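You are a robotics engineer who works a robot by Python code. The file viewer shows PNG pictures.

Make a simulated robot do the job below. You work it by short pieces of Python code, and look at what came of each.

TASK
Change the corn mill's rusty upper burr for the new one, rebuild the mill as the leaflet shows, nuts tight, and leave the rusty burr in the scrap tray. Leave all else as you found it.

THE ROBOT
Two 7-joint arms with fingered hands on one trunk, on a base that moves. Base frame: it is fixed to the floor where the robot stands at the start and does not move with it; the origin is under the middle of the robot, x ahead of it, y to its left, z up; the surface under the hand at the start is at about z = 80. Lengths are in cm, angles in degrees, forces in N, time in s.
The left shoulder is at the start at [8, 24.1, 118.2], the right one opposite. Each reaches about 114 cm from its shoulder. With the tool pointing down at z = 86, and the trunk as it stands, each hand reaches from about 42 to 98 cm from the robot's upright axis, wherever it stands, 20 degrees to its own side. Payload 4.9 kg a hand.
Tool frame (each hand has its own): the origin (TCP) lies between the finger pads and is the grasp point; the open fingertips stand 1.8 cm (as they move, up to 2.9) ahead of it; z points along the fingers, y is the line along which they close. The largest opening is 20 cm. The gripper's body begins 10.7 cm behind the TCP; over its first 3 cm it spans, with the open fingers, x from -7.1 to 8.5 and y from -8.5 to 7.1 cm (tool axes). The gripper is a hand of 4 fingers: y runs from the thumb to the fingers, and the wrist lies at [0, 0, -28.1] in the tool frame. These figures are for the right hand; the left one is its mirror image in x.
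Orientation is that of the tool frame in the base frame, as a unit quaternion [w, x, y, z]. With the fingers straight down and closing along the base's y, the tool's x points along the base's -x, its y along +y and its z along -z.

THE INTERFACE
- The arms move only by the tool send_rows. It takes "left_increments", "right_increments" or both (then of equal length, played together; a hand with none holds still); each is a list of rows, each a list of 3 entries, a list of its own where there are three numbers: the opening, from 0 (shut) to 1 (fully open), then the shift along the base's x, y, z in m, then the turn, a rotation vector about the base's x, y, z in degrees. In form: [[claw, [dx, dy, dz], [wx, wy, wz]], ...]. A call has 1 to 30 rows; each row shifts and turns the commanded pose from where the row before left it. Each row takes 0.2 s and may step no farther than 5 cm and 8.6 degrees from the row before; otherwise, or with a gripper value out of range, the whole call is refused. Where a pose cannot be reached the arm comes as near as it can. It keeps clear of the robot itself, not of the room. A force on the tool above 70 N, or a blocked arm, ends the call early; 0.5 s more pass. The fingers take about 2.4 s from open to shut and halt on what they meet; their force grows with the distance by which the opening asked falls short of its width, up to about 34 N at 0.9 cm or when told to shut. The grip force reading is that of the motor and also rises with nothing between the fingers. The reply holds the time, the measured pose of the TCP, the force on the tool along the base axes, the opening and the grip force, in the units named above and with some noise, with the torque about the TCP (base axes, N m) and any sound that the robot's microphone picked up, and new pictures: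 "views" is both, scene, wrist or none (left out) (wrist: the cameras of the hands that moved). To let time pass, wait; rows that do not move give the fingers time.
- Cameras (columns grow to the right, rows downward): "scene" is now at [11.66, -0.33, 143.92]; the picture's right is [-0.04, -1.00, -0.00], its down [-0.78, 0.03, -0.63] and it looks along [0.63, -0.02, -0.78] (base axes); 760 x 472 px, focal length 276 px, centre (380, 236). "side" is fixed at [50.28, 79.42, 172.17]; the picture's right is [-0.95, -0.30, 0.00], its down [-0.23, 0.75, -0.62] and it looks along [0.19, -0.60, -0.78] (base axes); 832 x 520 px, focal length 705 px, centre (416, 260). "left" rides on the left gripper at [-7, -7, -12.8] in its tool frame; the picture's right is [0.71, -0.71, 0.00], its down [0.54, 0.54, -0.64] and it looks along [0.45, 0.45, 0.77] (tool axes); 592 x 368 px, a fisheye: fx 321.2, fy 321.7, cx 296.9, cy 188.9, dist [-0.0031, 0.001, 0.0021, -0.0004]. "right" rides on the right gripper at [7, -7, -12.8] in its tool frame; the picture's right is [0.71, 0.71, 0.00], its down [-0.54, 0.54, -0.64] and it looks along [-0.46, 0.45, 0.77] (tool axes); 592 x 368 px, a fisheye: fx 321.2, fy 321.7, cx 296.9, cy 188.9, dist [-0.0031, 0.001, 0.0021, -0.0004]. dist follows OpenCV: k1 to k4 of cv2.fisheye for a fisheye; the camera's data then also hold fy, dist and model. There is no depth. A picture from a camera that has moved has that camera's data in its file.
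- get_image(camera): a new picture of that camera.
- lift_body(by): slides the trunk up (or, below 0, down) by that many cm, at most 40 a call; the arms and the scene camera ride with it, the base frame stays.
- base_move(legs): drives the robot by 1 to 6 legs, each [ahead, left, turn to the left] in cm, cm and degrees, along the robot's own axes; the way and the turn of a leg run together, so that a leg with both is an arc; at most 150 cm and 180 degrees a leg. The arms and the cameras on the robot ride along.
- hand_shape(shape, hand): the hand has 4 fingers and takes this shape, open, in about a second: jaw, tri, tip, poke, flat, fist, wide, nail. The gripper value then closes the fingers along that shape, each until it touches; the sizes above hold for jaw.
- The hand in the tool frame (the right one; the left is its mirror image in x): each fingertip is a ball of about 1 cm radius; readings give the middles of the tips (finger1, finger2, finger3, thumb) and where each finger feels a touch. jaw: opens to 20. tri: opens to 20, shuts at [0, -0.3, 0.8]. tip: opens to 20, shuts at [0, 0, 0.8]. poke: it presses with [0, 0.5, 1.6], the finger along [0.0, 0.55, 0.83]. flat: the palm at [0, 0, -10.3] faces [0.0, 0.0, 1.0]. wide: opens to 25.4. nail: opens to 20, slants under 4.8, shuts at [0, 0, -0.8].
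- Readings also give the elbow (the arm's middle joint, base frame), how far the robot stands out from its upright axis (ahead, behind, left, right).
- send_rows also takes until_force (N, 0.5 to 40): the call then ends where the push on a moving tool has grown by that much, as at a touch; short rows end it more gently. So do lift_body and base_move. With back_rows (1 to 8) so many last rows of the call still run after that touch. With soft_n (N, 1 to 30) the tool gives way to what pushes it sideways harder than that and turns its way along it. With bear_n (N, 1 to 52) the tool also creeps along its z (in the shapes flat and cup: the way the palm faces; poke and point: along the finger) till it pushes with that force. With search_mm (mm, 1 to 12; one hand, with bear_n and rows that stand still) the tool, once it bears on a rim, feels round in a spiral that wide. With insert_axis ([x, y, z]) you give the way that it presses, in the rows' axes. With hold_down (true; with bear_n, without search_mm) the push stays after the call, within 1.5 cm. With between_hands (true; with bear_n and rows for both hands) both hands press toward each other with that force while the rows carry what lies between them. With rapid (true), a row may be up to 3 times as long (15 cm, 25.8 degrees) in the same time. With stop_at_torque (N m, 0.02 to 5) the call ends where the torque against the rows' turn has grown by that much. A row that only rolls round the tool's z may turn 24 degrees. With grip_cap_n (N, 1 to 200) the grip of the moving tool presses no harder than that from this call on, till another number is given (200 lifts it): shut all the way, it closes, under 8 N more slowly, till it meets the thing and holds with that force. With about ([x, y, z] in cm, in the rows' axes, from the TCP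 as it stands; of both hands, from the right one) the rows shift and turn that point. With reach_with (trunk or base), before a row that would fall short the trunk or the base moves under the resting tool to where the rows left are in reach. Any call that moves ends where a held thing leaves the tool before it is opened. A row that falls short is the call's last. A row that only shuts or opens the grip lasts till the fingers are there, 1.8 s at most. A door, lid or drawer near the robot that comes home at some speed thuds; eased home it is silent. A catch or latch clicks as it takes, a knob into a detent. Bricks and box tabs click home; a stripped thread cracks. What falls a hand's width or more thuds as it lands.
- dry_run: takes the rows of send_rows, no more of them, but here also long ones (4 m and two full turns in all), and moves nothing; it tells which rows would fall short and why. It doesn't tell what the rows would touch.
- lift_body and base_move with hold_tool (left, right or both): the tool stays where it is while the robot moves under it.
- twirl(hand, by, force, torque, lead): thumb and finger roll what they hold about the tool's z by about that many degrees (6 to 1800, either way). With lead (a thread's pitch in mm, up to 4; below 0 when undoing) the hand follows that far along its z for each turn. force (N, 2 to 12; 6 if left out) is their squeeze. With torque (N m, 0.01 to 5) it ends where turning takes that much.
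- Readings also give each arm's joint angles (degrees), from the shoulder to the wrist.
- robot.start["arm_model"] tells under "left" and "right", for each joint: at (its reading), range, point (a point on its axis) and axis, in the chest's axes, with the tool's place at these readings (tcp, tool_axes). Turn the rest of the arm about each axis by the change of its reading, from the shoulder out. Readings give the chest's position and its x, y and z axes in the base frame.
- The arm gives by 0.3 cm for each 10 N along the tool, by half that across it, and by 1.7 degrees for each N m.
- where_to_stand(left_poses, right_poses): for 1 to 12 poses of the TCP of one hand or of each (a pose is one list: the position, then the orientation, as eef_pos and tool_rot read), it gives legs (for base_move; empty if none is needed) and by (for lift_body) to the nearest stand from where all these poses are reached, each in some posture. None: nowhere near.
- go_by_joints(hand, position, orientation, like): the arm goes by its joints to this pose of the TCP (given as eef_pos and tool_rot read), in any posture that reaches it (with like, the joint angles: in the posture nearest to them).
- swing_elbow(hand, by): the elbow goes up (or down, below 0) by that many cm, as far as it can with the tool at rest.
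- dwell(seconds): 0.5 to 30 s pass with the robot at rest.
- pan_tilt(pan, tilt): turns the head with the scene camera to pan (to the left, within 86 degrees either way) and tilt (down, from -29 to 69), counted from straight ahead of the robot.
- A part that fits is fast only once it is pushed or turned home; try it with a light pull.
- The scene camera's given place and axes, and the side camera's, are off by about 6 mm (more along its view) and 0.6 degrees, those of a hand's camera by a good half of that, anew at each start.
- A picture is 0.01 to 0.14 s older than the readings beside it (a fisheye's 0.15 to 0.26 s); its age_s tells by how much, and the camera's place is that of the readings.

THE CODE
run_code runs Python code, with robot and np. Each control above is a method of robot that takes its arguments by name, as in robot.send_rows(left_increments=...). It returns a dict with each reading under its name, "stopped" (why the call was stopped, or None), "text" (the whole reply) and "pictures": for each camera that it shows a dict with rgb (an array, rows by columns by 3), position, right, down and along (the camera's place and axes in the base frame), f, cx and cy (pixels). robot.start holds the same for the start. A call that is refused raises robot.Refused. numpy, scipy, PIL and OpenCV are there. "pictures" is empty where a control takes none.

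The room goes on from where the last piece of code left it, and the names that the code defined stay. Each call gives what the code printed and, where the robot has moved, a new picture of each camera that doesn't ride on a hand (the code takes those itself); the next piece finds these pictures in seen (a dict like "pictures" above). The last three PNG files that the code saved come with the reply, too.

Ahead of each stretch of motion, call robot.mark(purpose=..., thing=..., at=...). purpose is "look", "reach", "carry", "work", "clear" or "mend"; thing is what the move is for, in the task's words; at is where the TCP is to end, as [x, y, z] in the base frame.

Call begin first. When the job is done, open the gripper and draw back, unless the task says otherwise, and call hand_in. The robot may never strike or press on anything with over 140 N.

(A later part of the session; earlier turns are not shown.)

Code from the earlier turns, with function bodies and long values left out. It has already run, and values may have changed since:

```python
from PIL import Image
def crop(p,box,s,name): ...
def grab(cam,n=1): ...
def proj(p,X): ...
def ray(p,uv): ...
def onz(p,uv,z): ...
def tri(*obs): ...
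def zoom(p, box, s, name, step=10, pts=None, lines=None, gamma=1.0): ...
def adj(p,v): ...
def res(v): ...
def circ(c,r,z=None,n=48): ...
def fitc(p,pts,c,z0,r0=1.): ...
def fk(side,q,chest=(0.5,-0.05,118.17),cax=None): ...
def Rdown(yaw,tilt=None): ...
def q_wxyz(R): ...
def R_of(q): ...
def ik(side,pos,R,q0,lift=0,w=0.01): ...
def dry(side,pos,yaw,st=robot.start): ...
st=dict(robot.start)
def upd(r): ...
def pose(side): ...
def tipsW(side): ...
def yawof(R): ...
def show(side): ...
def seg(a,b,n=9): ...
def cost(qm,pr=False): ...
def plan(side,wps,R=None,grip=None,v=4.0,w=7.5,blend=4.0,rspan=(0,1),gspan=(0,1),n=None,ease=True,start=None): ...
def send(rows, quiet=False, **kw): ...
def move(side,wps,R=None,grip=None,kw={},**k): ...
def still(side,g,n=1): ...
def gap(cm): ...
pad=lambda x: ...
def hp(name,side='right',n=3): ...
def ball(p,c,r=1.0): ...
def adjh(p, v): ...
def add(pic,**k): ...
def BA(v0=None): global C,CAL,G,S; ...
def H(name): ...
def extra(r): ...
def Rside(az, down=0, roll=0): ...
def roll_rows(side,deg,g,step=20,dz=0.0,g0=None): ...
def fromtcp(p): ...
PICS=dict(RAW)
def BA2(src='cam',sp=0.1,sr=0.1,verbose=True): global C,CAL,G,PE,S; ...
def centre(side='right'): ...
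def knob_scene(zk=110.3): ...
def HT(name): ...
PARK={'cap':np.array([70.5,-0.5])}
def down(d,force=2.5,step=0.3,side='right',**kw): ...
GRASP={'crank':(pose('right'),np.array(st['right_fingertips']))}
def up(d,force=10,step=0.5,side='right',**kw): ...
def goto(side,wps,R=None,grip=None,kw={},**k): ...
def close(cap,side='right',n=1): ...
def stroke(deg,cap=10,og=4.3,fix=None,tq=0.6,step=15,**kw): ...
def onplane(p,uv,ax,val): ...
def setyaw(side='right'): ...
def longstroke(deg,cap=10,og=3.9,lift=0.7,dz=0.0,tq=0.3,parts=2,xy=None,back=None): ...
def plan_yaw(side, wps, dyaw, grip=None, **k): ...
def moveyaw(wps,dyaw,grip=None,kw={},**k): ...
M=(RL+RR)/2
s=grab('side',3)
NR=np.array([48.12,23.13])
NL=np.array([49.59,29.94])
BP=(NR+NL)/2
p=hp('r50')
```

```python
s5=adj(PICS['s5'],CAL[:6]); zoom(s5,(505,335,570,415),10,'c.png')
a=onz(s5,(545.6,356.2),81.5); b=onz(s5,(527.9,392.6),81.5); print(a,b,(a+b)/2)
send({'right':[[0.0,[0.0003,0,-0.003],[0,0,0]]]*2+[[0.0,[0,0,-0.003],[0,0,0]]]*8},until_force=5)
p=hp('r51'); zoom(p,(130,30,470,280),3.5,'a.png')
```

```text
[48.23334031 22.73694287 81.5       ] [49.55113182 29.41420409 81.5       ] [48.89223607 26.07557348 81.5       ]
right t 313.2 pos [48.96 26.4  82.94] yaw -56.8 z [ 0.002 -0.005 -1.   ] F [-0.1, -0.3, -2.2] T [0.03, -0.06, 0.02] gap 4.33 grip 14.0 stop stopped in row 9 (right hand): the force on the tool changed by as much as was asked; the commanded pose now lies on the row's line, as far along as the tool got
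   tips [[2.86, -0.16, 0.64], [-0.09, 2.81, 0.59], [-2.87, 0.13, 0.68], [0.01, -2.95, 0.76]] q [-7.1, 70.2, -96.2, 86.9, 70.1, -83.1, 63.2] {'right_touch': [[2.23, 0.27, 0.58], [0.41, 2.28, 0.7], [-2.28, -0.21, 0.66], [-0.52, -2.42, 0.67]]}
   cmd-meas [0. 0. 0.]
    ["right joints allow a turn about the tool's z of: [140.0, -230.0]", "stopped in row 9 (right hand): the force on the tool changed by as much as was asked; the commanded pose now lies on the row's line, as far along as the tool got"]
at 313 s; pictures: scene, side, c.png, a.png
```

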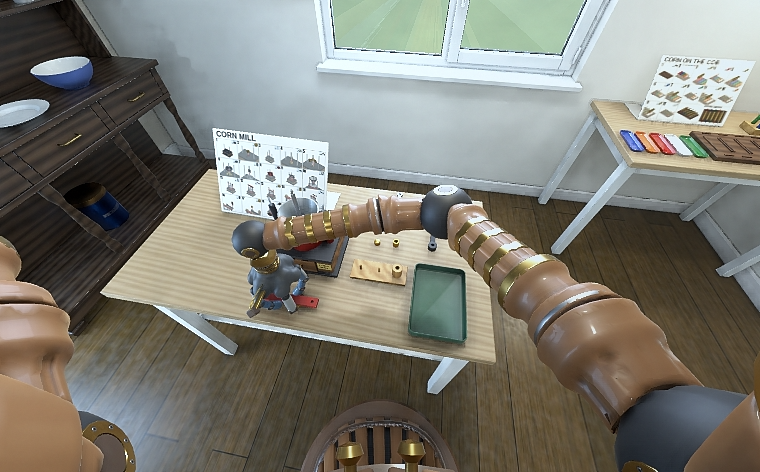

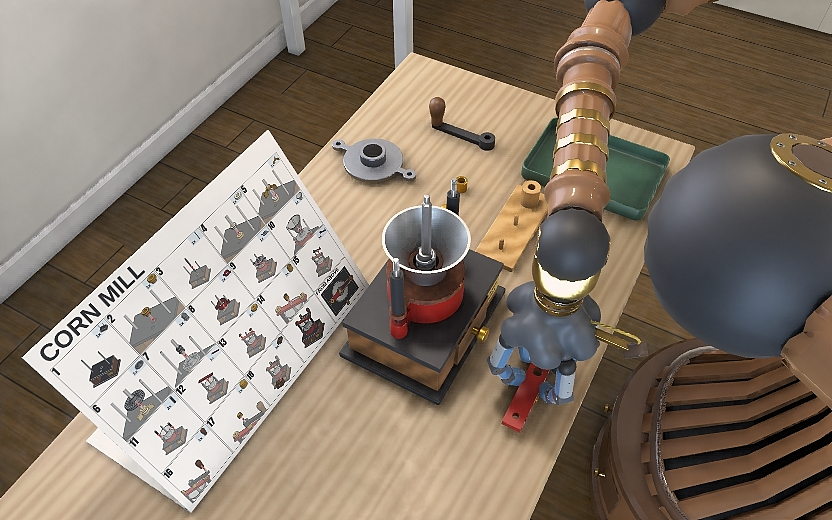

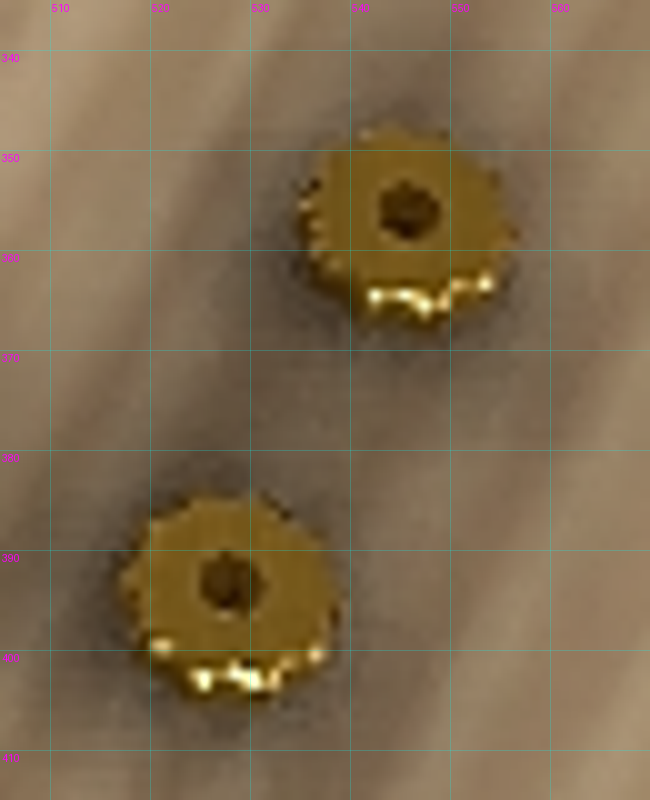

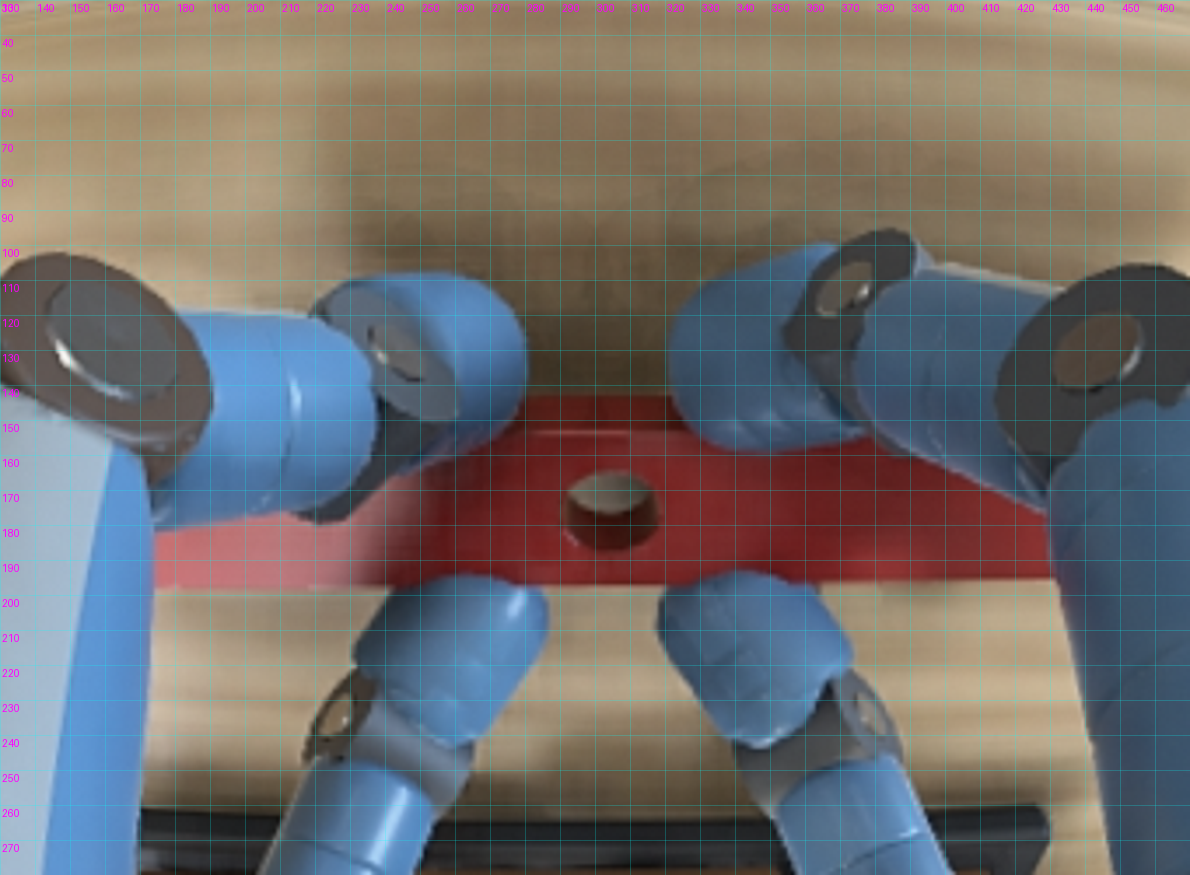

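```python
PARK['bridge']=pose('right'); setyaw()
robot.mark(purpose='clear',thing='bridge',at=[49,26.4,86.5])
send({'right':still('right',gap(6.2),1)},quiet=True)
move('right',[np.r_[PARK['bridge'][0][:2],86.5]],v=2.5,kw=dict(quiet=True))
p=hp('bridge_parked'); zoom(p,(130,30,470,280),3.5,'a.png')
robot.mark(purpose='reach',thing='hopper',at=[M[0],M[1],101.0])
move('right',[(49.3,26.3,113),(M[0],M[1],115),(M[0],M[1],106)],Rdown(-56.6),gap(14),blend=[10,3],gspan=(0.45,0.85))
p=hp('r52'); zoom(p,(60,0,540,280),2.7,'b.png')
s=grab('side',3); PICS['s7']=s
```

```text
right t 319.1 pos [ 67.31  21.89 106.04] yaw -57.0 z [ 0.001 -0.003 -1.   ] F [0.7, 0.6, 0.1] T [0.01, 0.06, 0.01] gap 13.94 grip 0.1 stop None
   tips [[7.95, 0.0, 0.88], [-0.02, 7.91, 0.82], [-7.92, 0.01, 0.85], [-0.08, -8.02, 0.79]] q [-3.8, 84.9, -81.7, 72.2, 82.2, -96.3, 42.1] {}
   cmd-meas [-0.08 -0.02 -0.04]
    ["right joints allow a turn about the tool's z of: [130.0, -210.0]"]
at 319 s; pictures: scene, side, a.png, b.png
```

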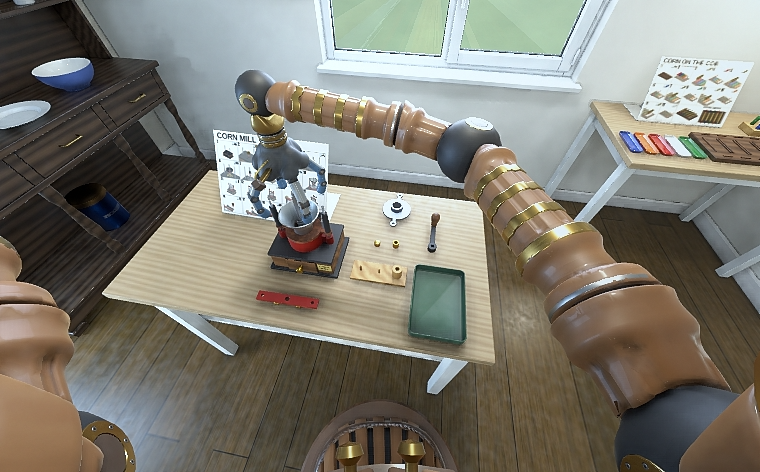

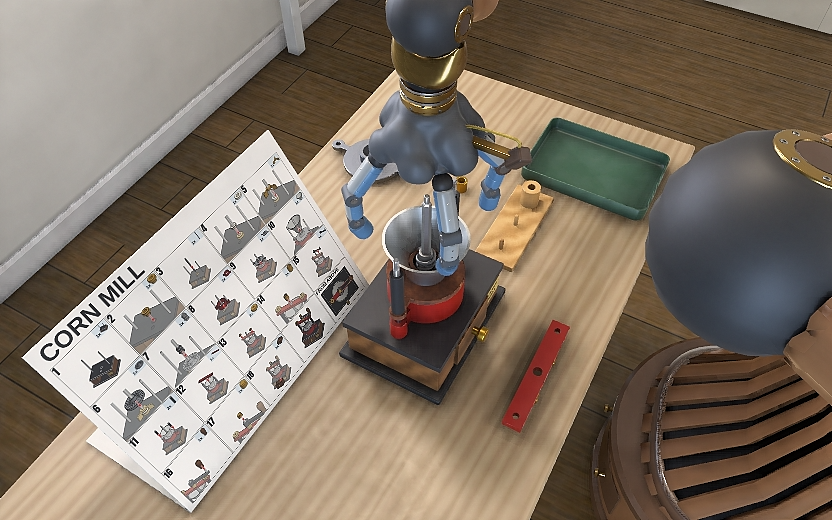

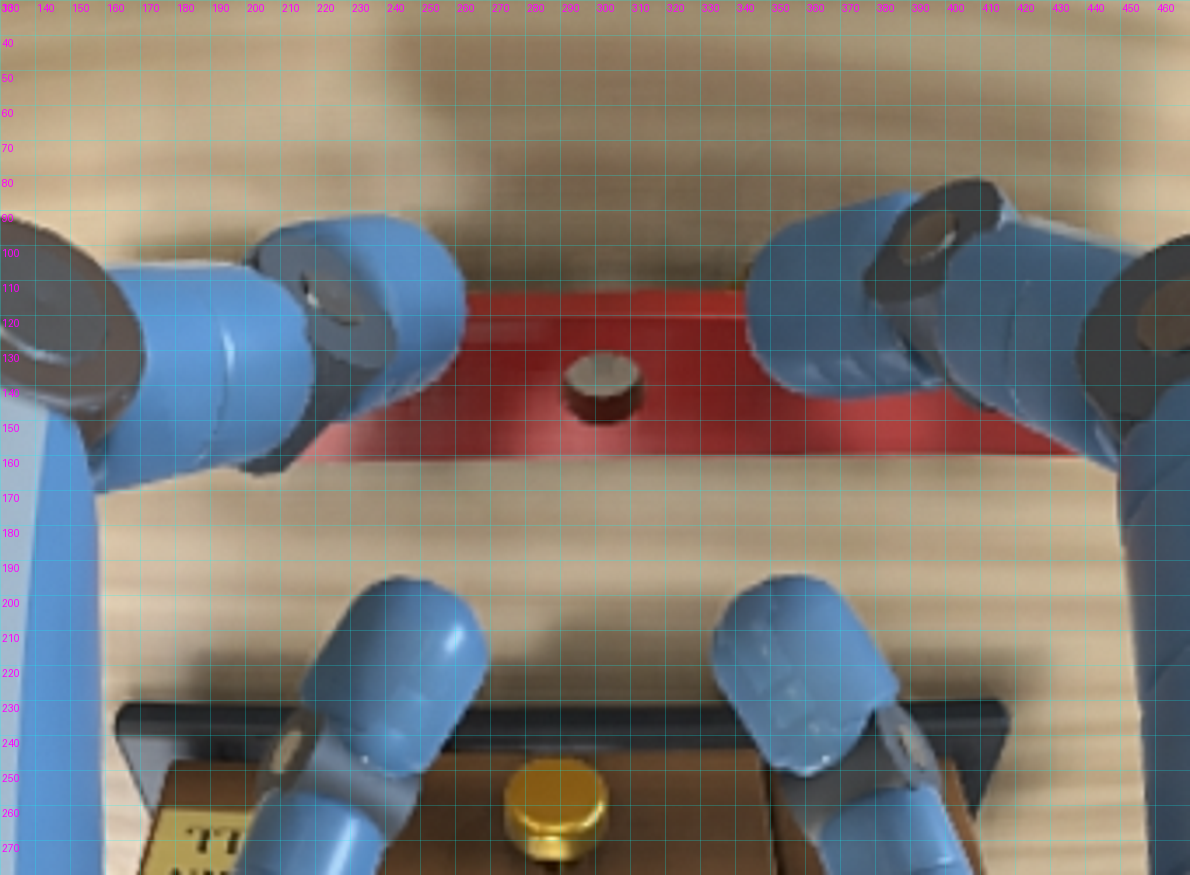

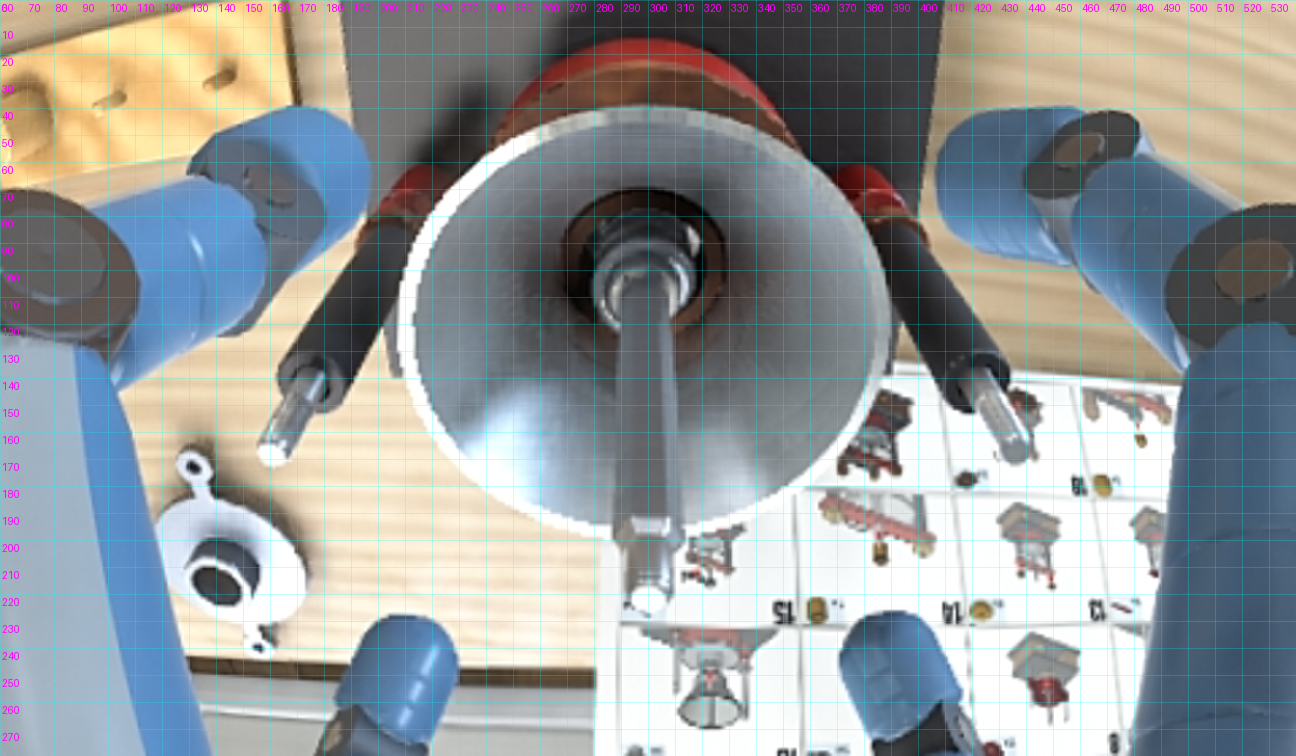

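```python
import inspect
show('right')
```

```text
right t 319.1 pos [ 67.31  21.89 106.04] yaw -57.0 z [ 0.001 -0.003 -1.   ] F [0.7, 0.6, 0.1] T [0.01, 0.06, 0.01] gap 13.94 grip 0.1 stop None
   tips [[7.95, 0.0, 0.88], [-0.02, 7.91, 0.82], [-7.92, 0.01, 0.85], [-0.08, -8.02, 0.79]] q [-3.8, 84.9, -81.7, 72.2, 82.2, -96.3, 42.1] {}
at 319 s; pictures: none, as the robot has not moved
```

```python
p=hp('hop_above'); Image.fromarray(p['rgb']).resize((1184,736),Image.BICUBIC).save('a.png')
s=grab('side',3); PICS['side_hop']=s; Image.fromarray(s['rgb']).resize((1664,1040),Image.BICUBIC).save('b.png')
c=grab('scene',3); PICS['scene_hop']=c; Image.fromarray(c['rgb']).resize((1520,944),Image.BICUBIC).save('c.png')
print(list(PICS.keys()))
```

```text
['r1', 'r2', 's2', 'r0', 'r3', 'r4', 'r5', 'r6', 'r7', 'r8', 'r9', 'r10', 's3', 'r11', 'r12', 'cap_parked', 'r13', 'r14', 'r15', 'r16', 'r17', 'r18', 'r19', 'r20', 'r21', 'crank_parked', 'r22', 'r23', 'r24', 'r25', 's4', 'bush_parked', 'r26', 'r27', 'r28', 'r29', 'r30', 'r31', 'r32', 'r33', 'r34', 'r35', 'r36', 'r37', 'r38', 'r39', 'r40', 'nutR_parked', 'r41', 'r42', 'r43', 'r44', 'r45', 'nutL_parked', 'r46', 's5', 'r47', 'r48', 'r49', 's6', 'r50', 'r51', 'bridge_parked', 'r52', 's7', 'hop_above', 'side_hop', 'scene_hop']
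at 319 s; pictures: a.png, b.png, c.png
```

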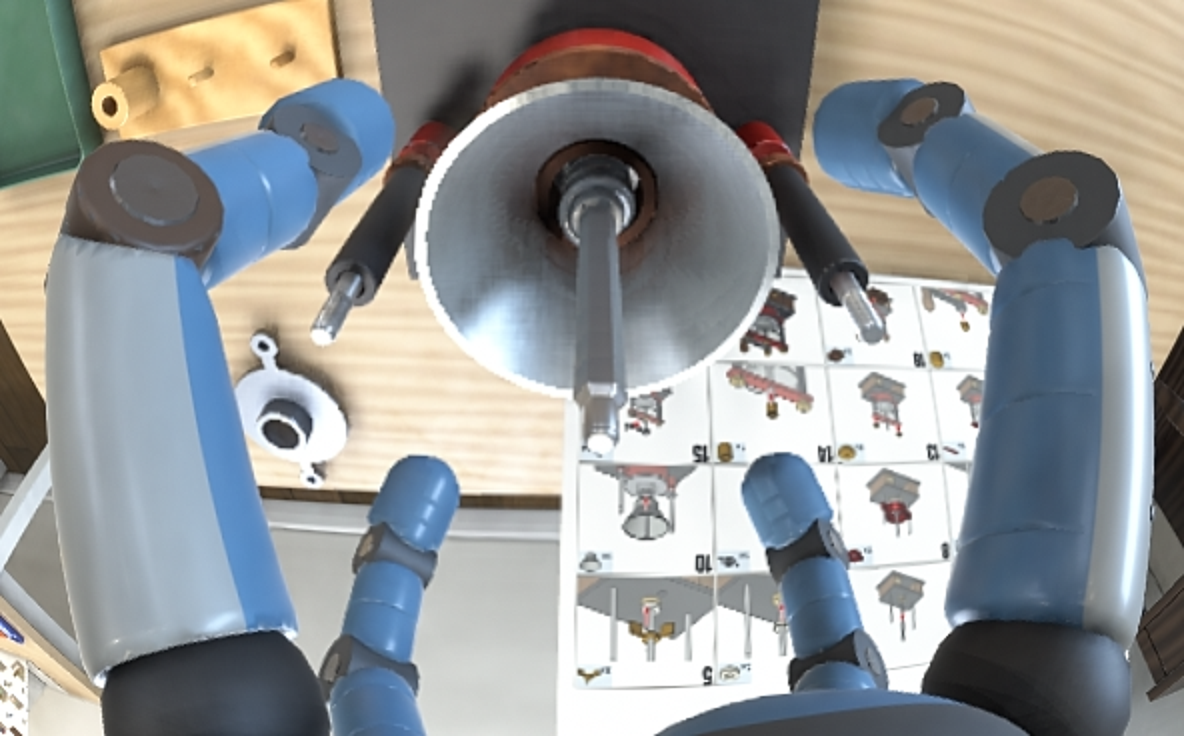

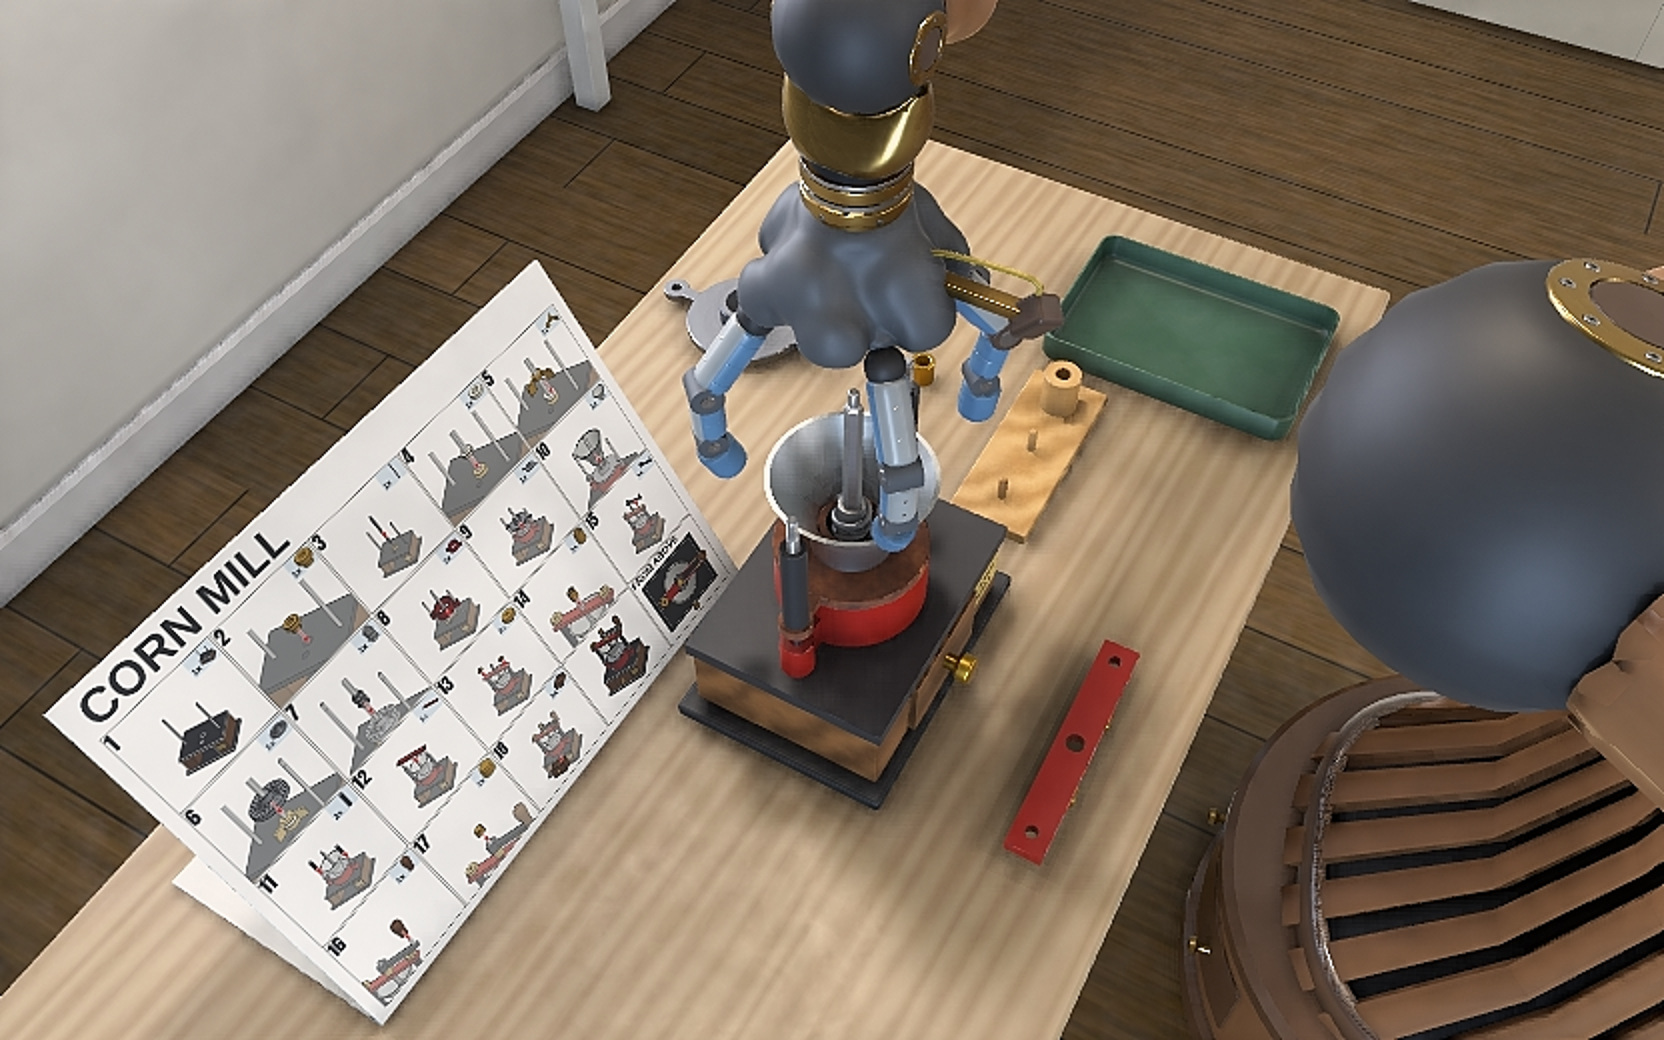

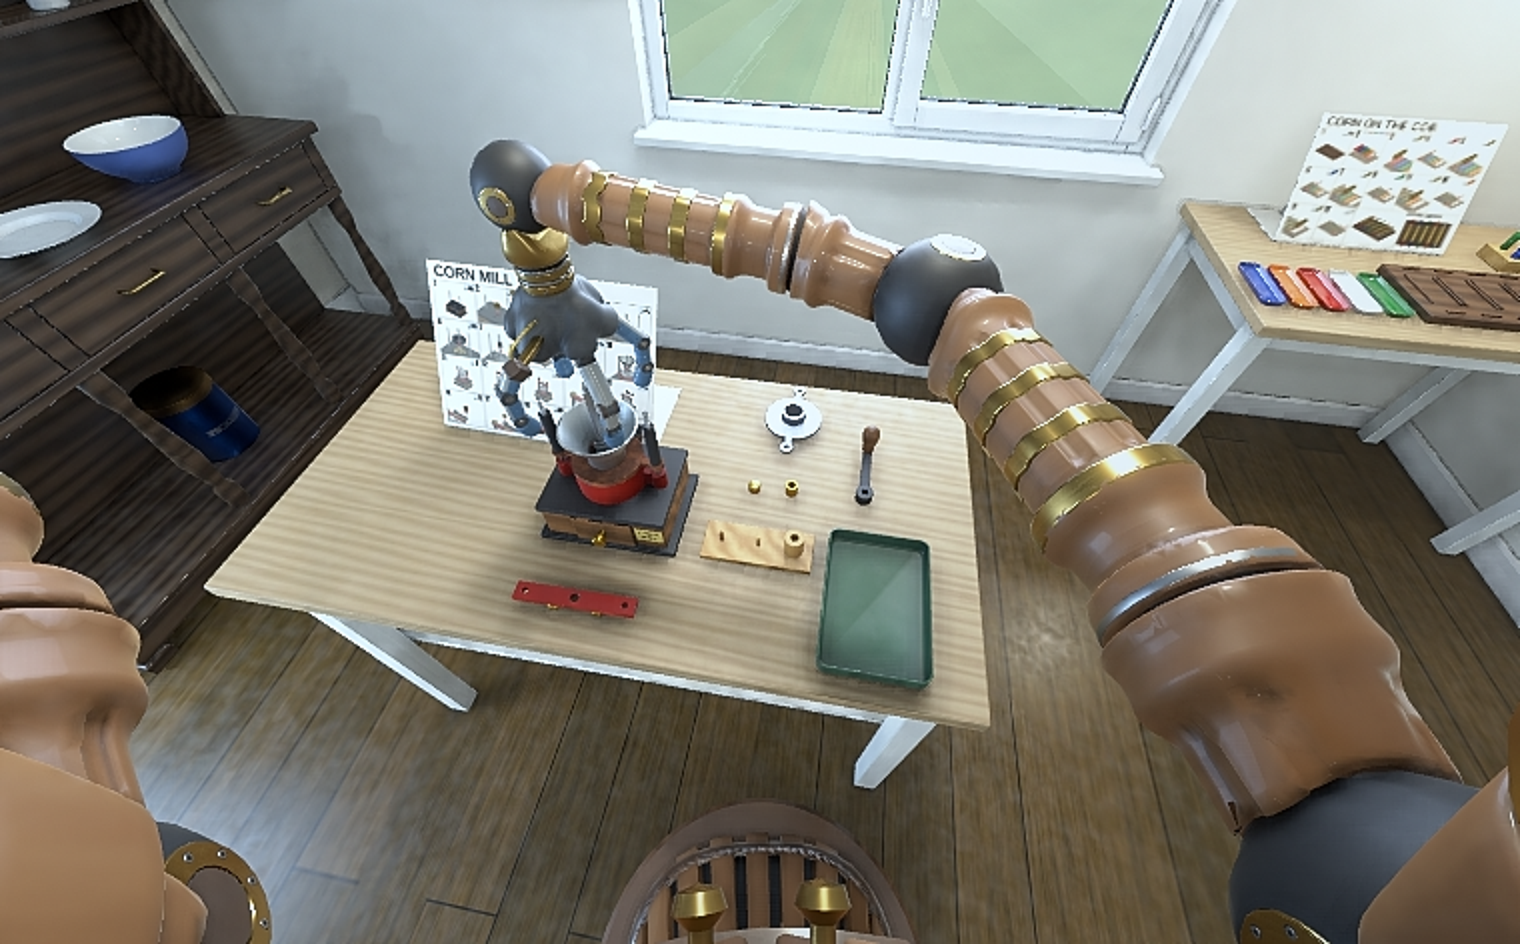

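```python
robot.mark(purpose='reach',thing='hopper',at=[M[0],M[1],101.0])
r=goto('right',[[M[0],M[1],101.0]],Rdown(-57),gap(13.6),kw=dict(until_force=4),v=1.2)
if not r['stopped']:
    r=close(7); c=centre(); GRASP['hopper']=pose('right')
p=hp('hop_grip'); Image.fromarray(p['rgb']).resize((1184,736),Image.BICUBIC).save('a.png')
```

```text
right t 321.6 pos [ 67.12  21.94 101.  ] yaw -56.9 z [ 0.003 -0.004 -1.   ] F [0.0, 0.1, 0.2] T [-0.01, 0.0, -0.01] gap 13.74 grip 0.0 stop None
   tips [[7.77, -0.02, 0.92], [0.03, 7.76, 0.88], [-7.68, -0.07, 0.76], [-0.01, -7.78, 0.77]] q [-3.8, 81.1, -83.0, 72.0, 79.1, -93.8, 41.8] {}
   cmd-meas [ 0.11 -0.07  0.  ]
    ["right joints allow a turn about the tool's z of: [130.0, -210.0]"]
right t 323.5 pos [ 67.11  21.98 100.89] yaw -56.9 z [ 0.003 -0.004 -1.   ] F [-0.5, -0.7, -0.2] T [-0.02, -0.02, -0.01] gap 10.34 grip 6.8 stop None
   tips [[5.94, 0.06, 0.76], [-0.02, 6.31, 0.8], [-6.45, 0.0, 0.77], [-0.01, -6.0, 0.79]] q [-3.8, 81.1, -83.1, 72.0, 79.1, -93.7, 41.7] {'right_touch': [[5.29, 0.04, 0.46], [-0.03, 5.58, 0.36], [-5.64, 0.06, 0.4], [0.0, -5.38, 0.27]]}
   cmd-meas [ 0.12 -0.11  0.11]
    ["right joints allow a turn about the tool's z of: [130.0, -210.0]"]
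   centre tool [-0.26  0.15] r 6.18 world [ 67.38  21.85 100.11]
at 323 s; pictures: scene, side, a.png
```

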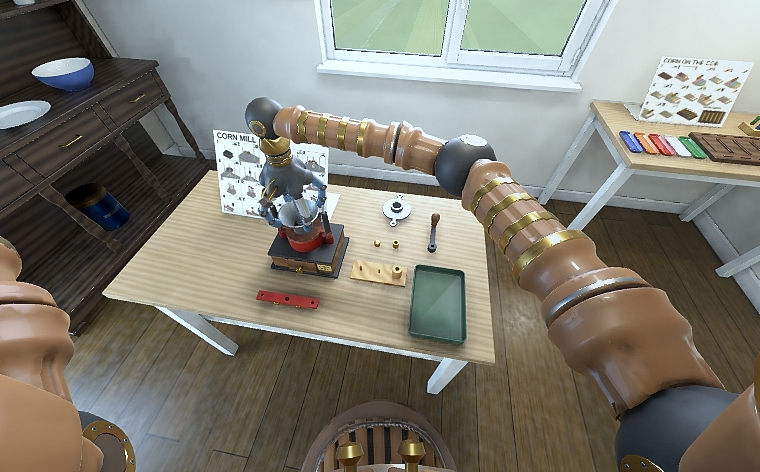

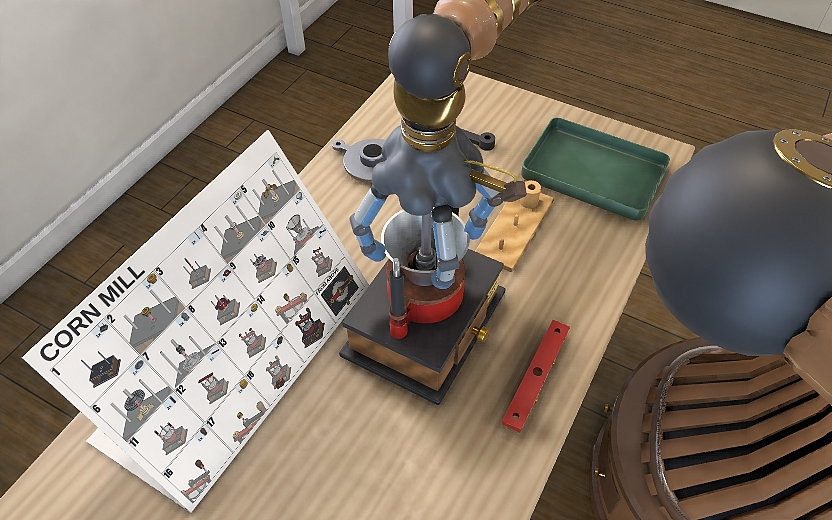

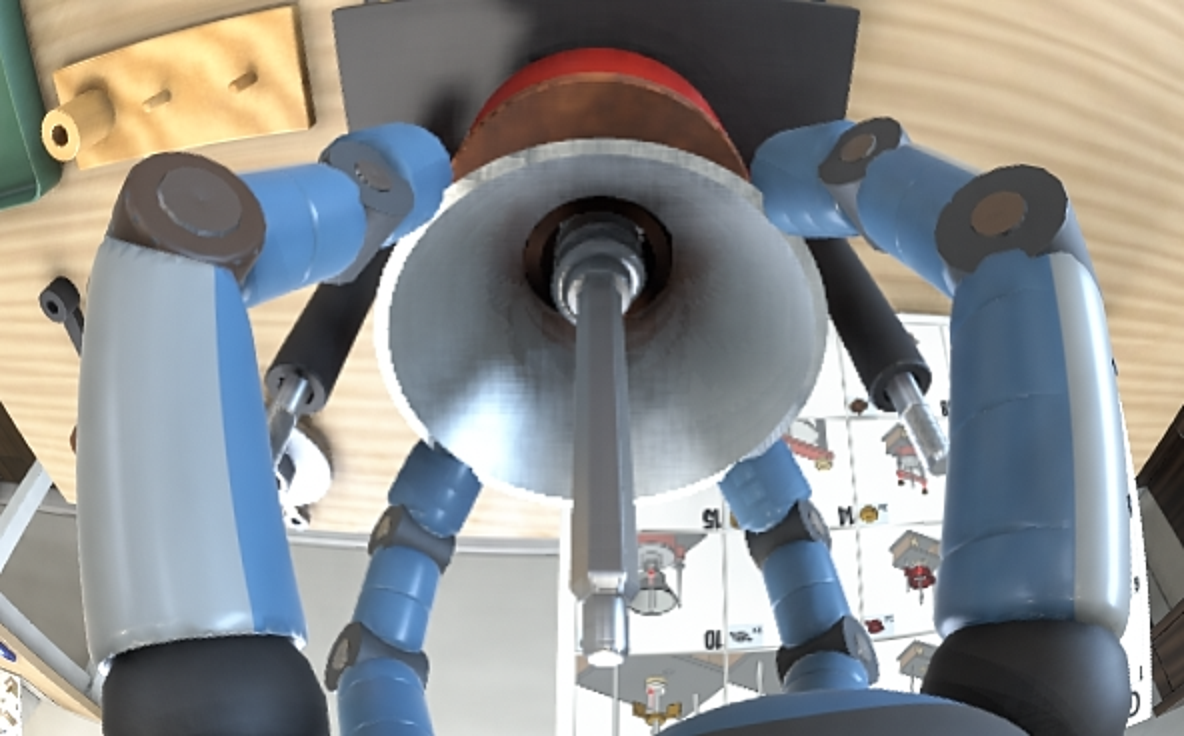

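```python
robot.mark(purpose='carry',thing='hopper',at=[44.5,4,87.2])
r=up(3.0,force=8,step=0.5)
if not r['stopped']:
    p=hp('hop_up1',n=1); centre()
    r=move('right',[[67.12,21.92,118.5]],kw=dict(until_force=8),v=2.5)
    centre()
p=hp('hop_up'); Image.fromarray(p['rgb']).resize((1184,736),Image.BICUBIC).save('a.png')
```

```text
right t 325.1 pos [ 67.17  22.02 104.  ] yaw -56.9 z [ 0.003 -0.004 -1.   ] F [0.5, -0.5, -1.3] T [-0.01, 0.01, 0.01] gap 8.76 grip 6.5 stop None
   tips [[5.03, 0.05, 0.67], [0.06, 5.37, 0.84], [-5.41, -0.02, 0.68], [0.04, -5.08, 0.75]] q [-3.8, 83.1, -82.2, 72.3, 80.8, -95.2, 42.1] {'right_touch': [[4.32, -0.05, 0.26], [-0.01, 4.73, 0.36], [-4.66, 0.07, 0.33], [0.11, -5.43, -1.91]]}
   cmd-meas [ 0.06 -0.14  0.  ]
    ["right joints allow a turn about the tool's z of: [130.0, -210.0]"]
   centre tool [-0.19  0.15] r 5.23 world [ 67.4   21.94 103.27]
right t 331.3 pos [ 67.01  22.24 118.36] yaw -56.9 z [ 0.001 -0.003 -1.   ] F [0.5, 0.4, -1.9] T [-0.06, 0.06, 0.03] gap 6.12 grip 7.3 stop None
   tips [[3.47, 0.09, 0.54], [0.04, 4.0, 0.74], [-3.99, 0.12, 0.63], [-0.01, -3.57, 0.65]] q [-5.5, 92.6, -75.7, 69.4, 87.1, -104.2, 41.7] {'right_touch': [[2.83, 0.16, 0.23], [0.03, 3.2, 0.32], [-3.28, 0.03, 0.21], [-0.02, -2.79, 0.4]]}
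   cmd-meas [ 0.11 -0.32  0.14]
    ["right joints allow a turn about the tool's z of: [130.0, -210.0]"]
   centre tool [-0.26  0.22] r 3.76 world [ 67.33  22.14 117.72]
at 331 s; pictures: scene, side, a.png
```

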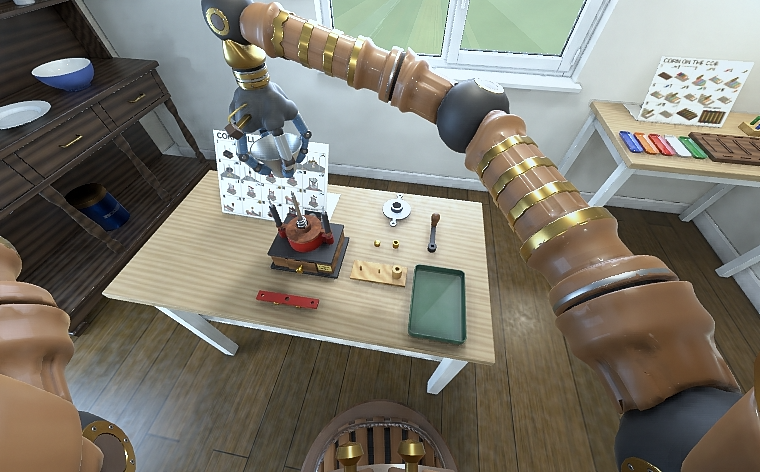

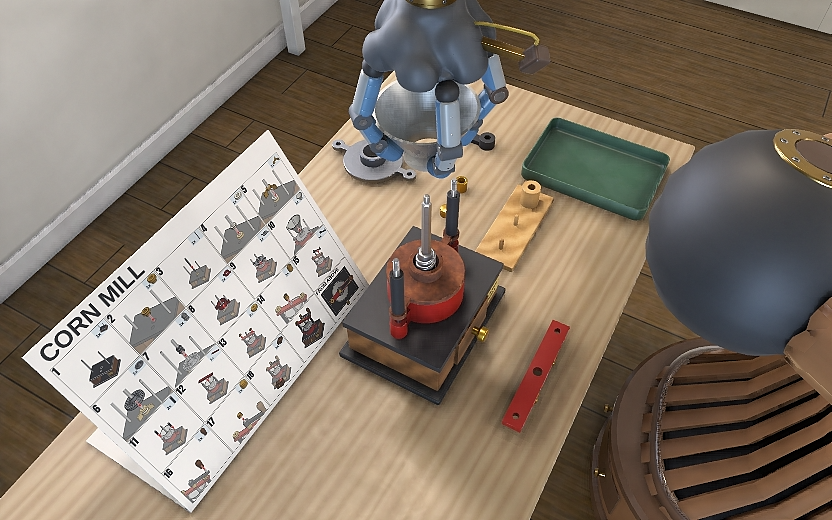

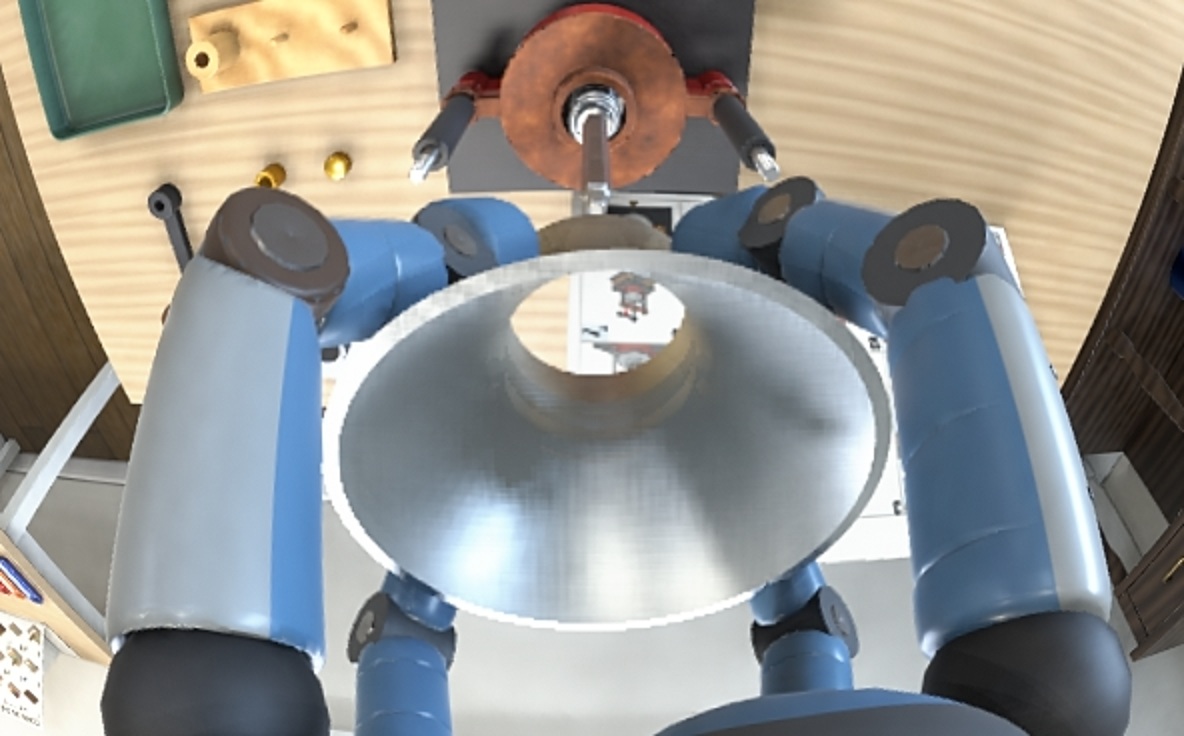

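```python
p=HT('hop_up')
P,R=pose('right')
def ring(c,r,n=60): 
    t=np.linspace(0,2*np.pi,n); return np.c_[c[0]+r*np.cos(t),c[1]+r*np.sin(t),np.full(n,c[2])]
c=centre()
zoom(p,(140,80,460,330),4,'a.png',step=20,lines=[ring([c[0],c[1],116.3],2.45),ring([c[0],c[1],123.0],5.85)])
rows=plan('right',[[54,11.5,115],[44.5,4,98],[44.5,4,84.5]],blend=7)
print(len(rows)); print(robot.dry_run(right_increments=rows)['text'][:600])
```

```text
centre tool [-0.26  0.22] r 3.76 world [ 67.33  22.14 117.72]
16
every row is in reach
right fingertips at the last pose, as now bent (base frame): [[42.5, 7.1, 83.8], [47.6, 6.2, 83.7], [46.6, 0.8, 83.9], [41.4, 2.2, 83.7]]
at 331 s; pictures: scene, side, a.png
```

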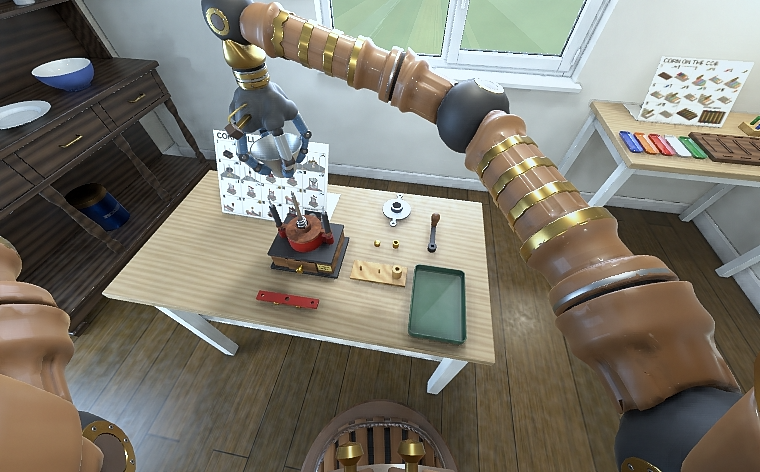

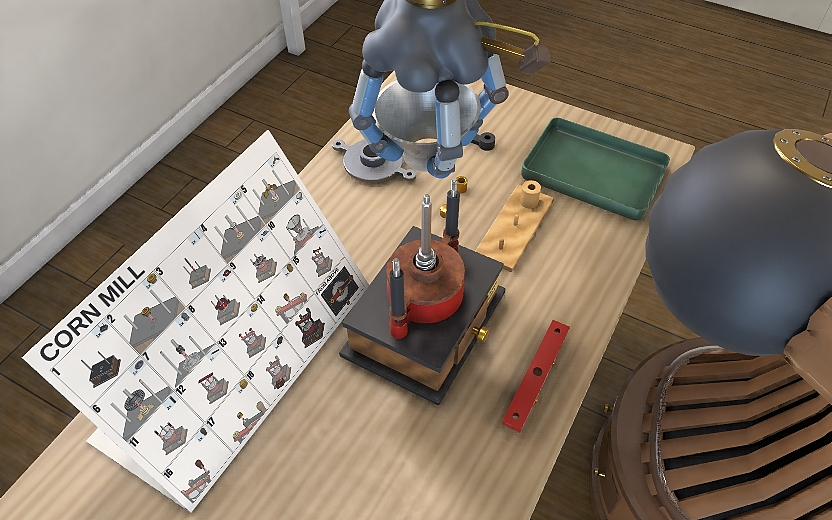

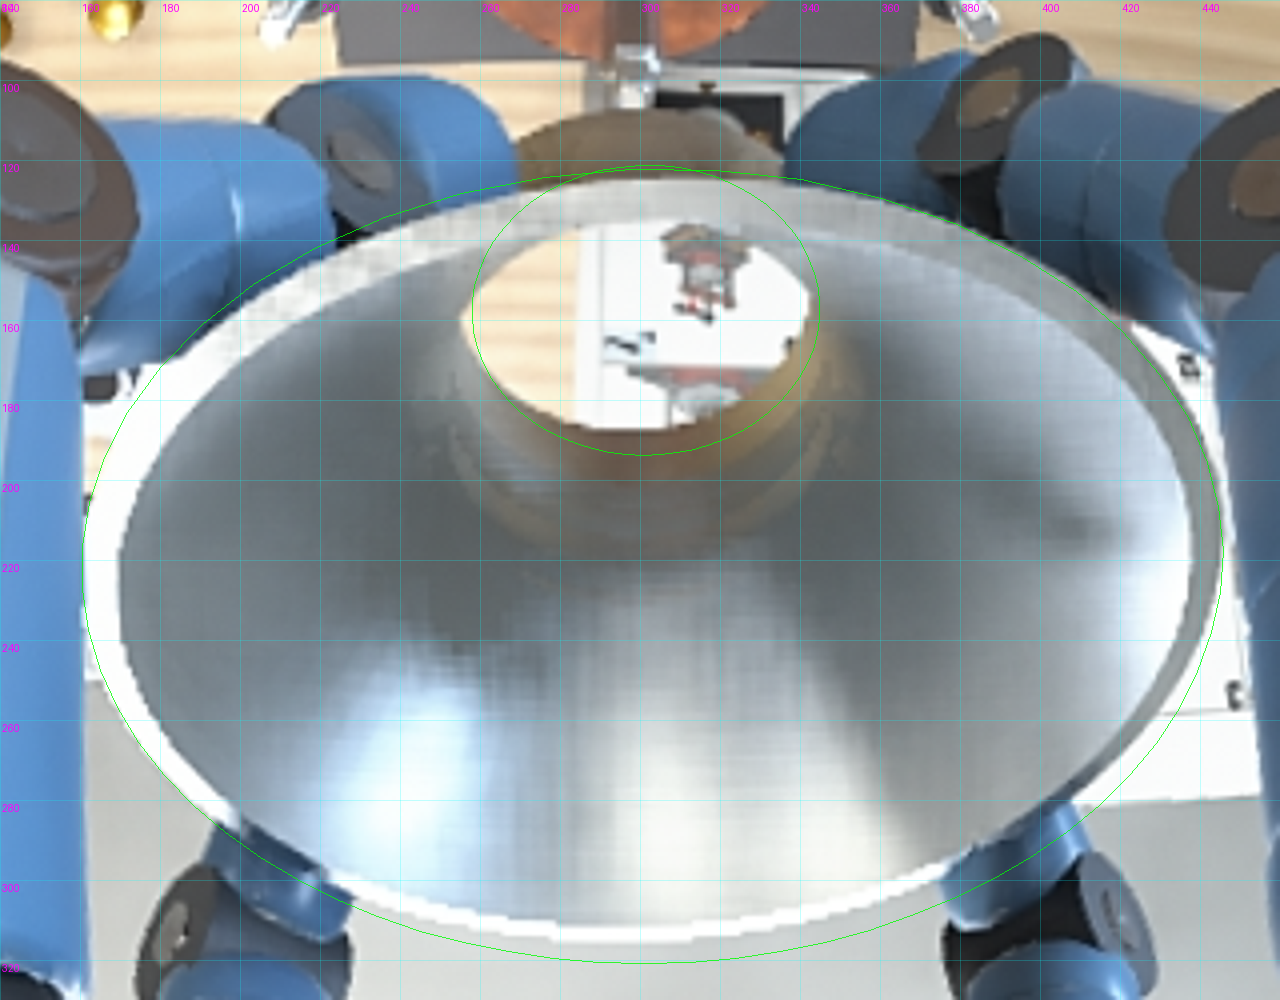

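```python
r=send({'right':rows})
r=down(2.9,force=2.5,step=0.3)
centre()
p=hp('hop_down'); Image.fromarray(p['rgb']).resize((1184,736),Image.BICUBIC).save('a.png')
```

```text
right t 334.8 pos [44.27  4.08 84.44] yaw -56.9 z [ 0.003 -0.004 -1.   ] F [0.0, 0.1, -1.7] T [0.01, -0.03, 0.01] gap 6.12 grip 7.2 stop None
   tips [[3.48, 0.05, 0.53], [0.05, 3.79, 0.79], [-3.85, 0.11, 0.59], [-0.01, -3.57, 0.65]] q [22.8, 72.5, -107.9, 120.5, 65.6, -84.3, 68.5] {'right_touch': [[2.86, 0.0, 0.23], [-0.02, 3.06, 0.21], [-3.17, 0.18, 0.17], [-0.07, -2.81, 0.55]]}
   cmd-meas [ 0.23 -0.08  0.06]
    ["right joints allow a turn about the tool's z of: [120.0, -250.0]"]
right t 337.2 pos [44.4   4.12 82.31] yaw -56.9 z [ 0.003 -0.004 -1.   ] F [0.2, 0.3, -1.0] T [-0.02, -0.02, 0.0] gap 6.25 grip 6.7 stop stopped in row 10 (right hand): the force on the tool changed by as much as was asked; the commanded pose now lies on the row's line, as far along as the tool got
   tips [[3.46, -0.08, 0.57], [-0.02, 3.78, 0.67], [-3.83, 0.01, 0.67], [-0.01, -3.51, 0.66]] q [22.7, 71.4, -109.9, 118.9, 63.7, -82.8, 68.1] {'right_touch': [[2.66, 0.03, 0.57], [0.01, 2.94, 0.66], [-2.95, 0.14, 0.6], [0.01, -2.71, 0.52]]}
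   cmd-meas [0. 0. 0.]
    ["right joints allow a turn about the tool's z of: [130.0, -250.0]", "stopped in row 10 (right hand): the force on the tool changed by as much as was asked; the commanded pose now lies on the row's line, as far along as the tool got"]
   centre tool [-0.18  0.13] r 3.65 world [44.61  4.04 81.67]
at 337 s; pictures: scene, side, a.png
```

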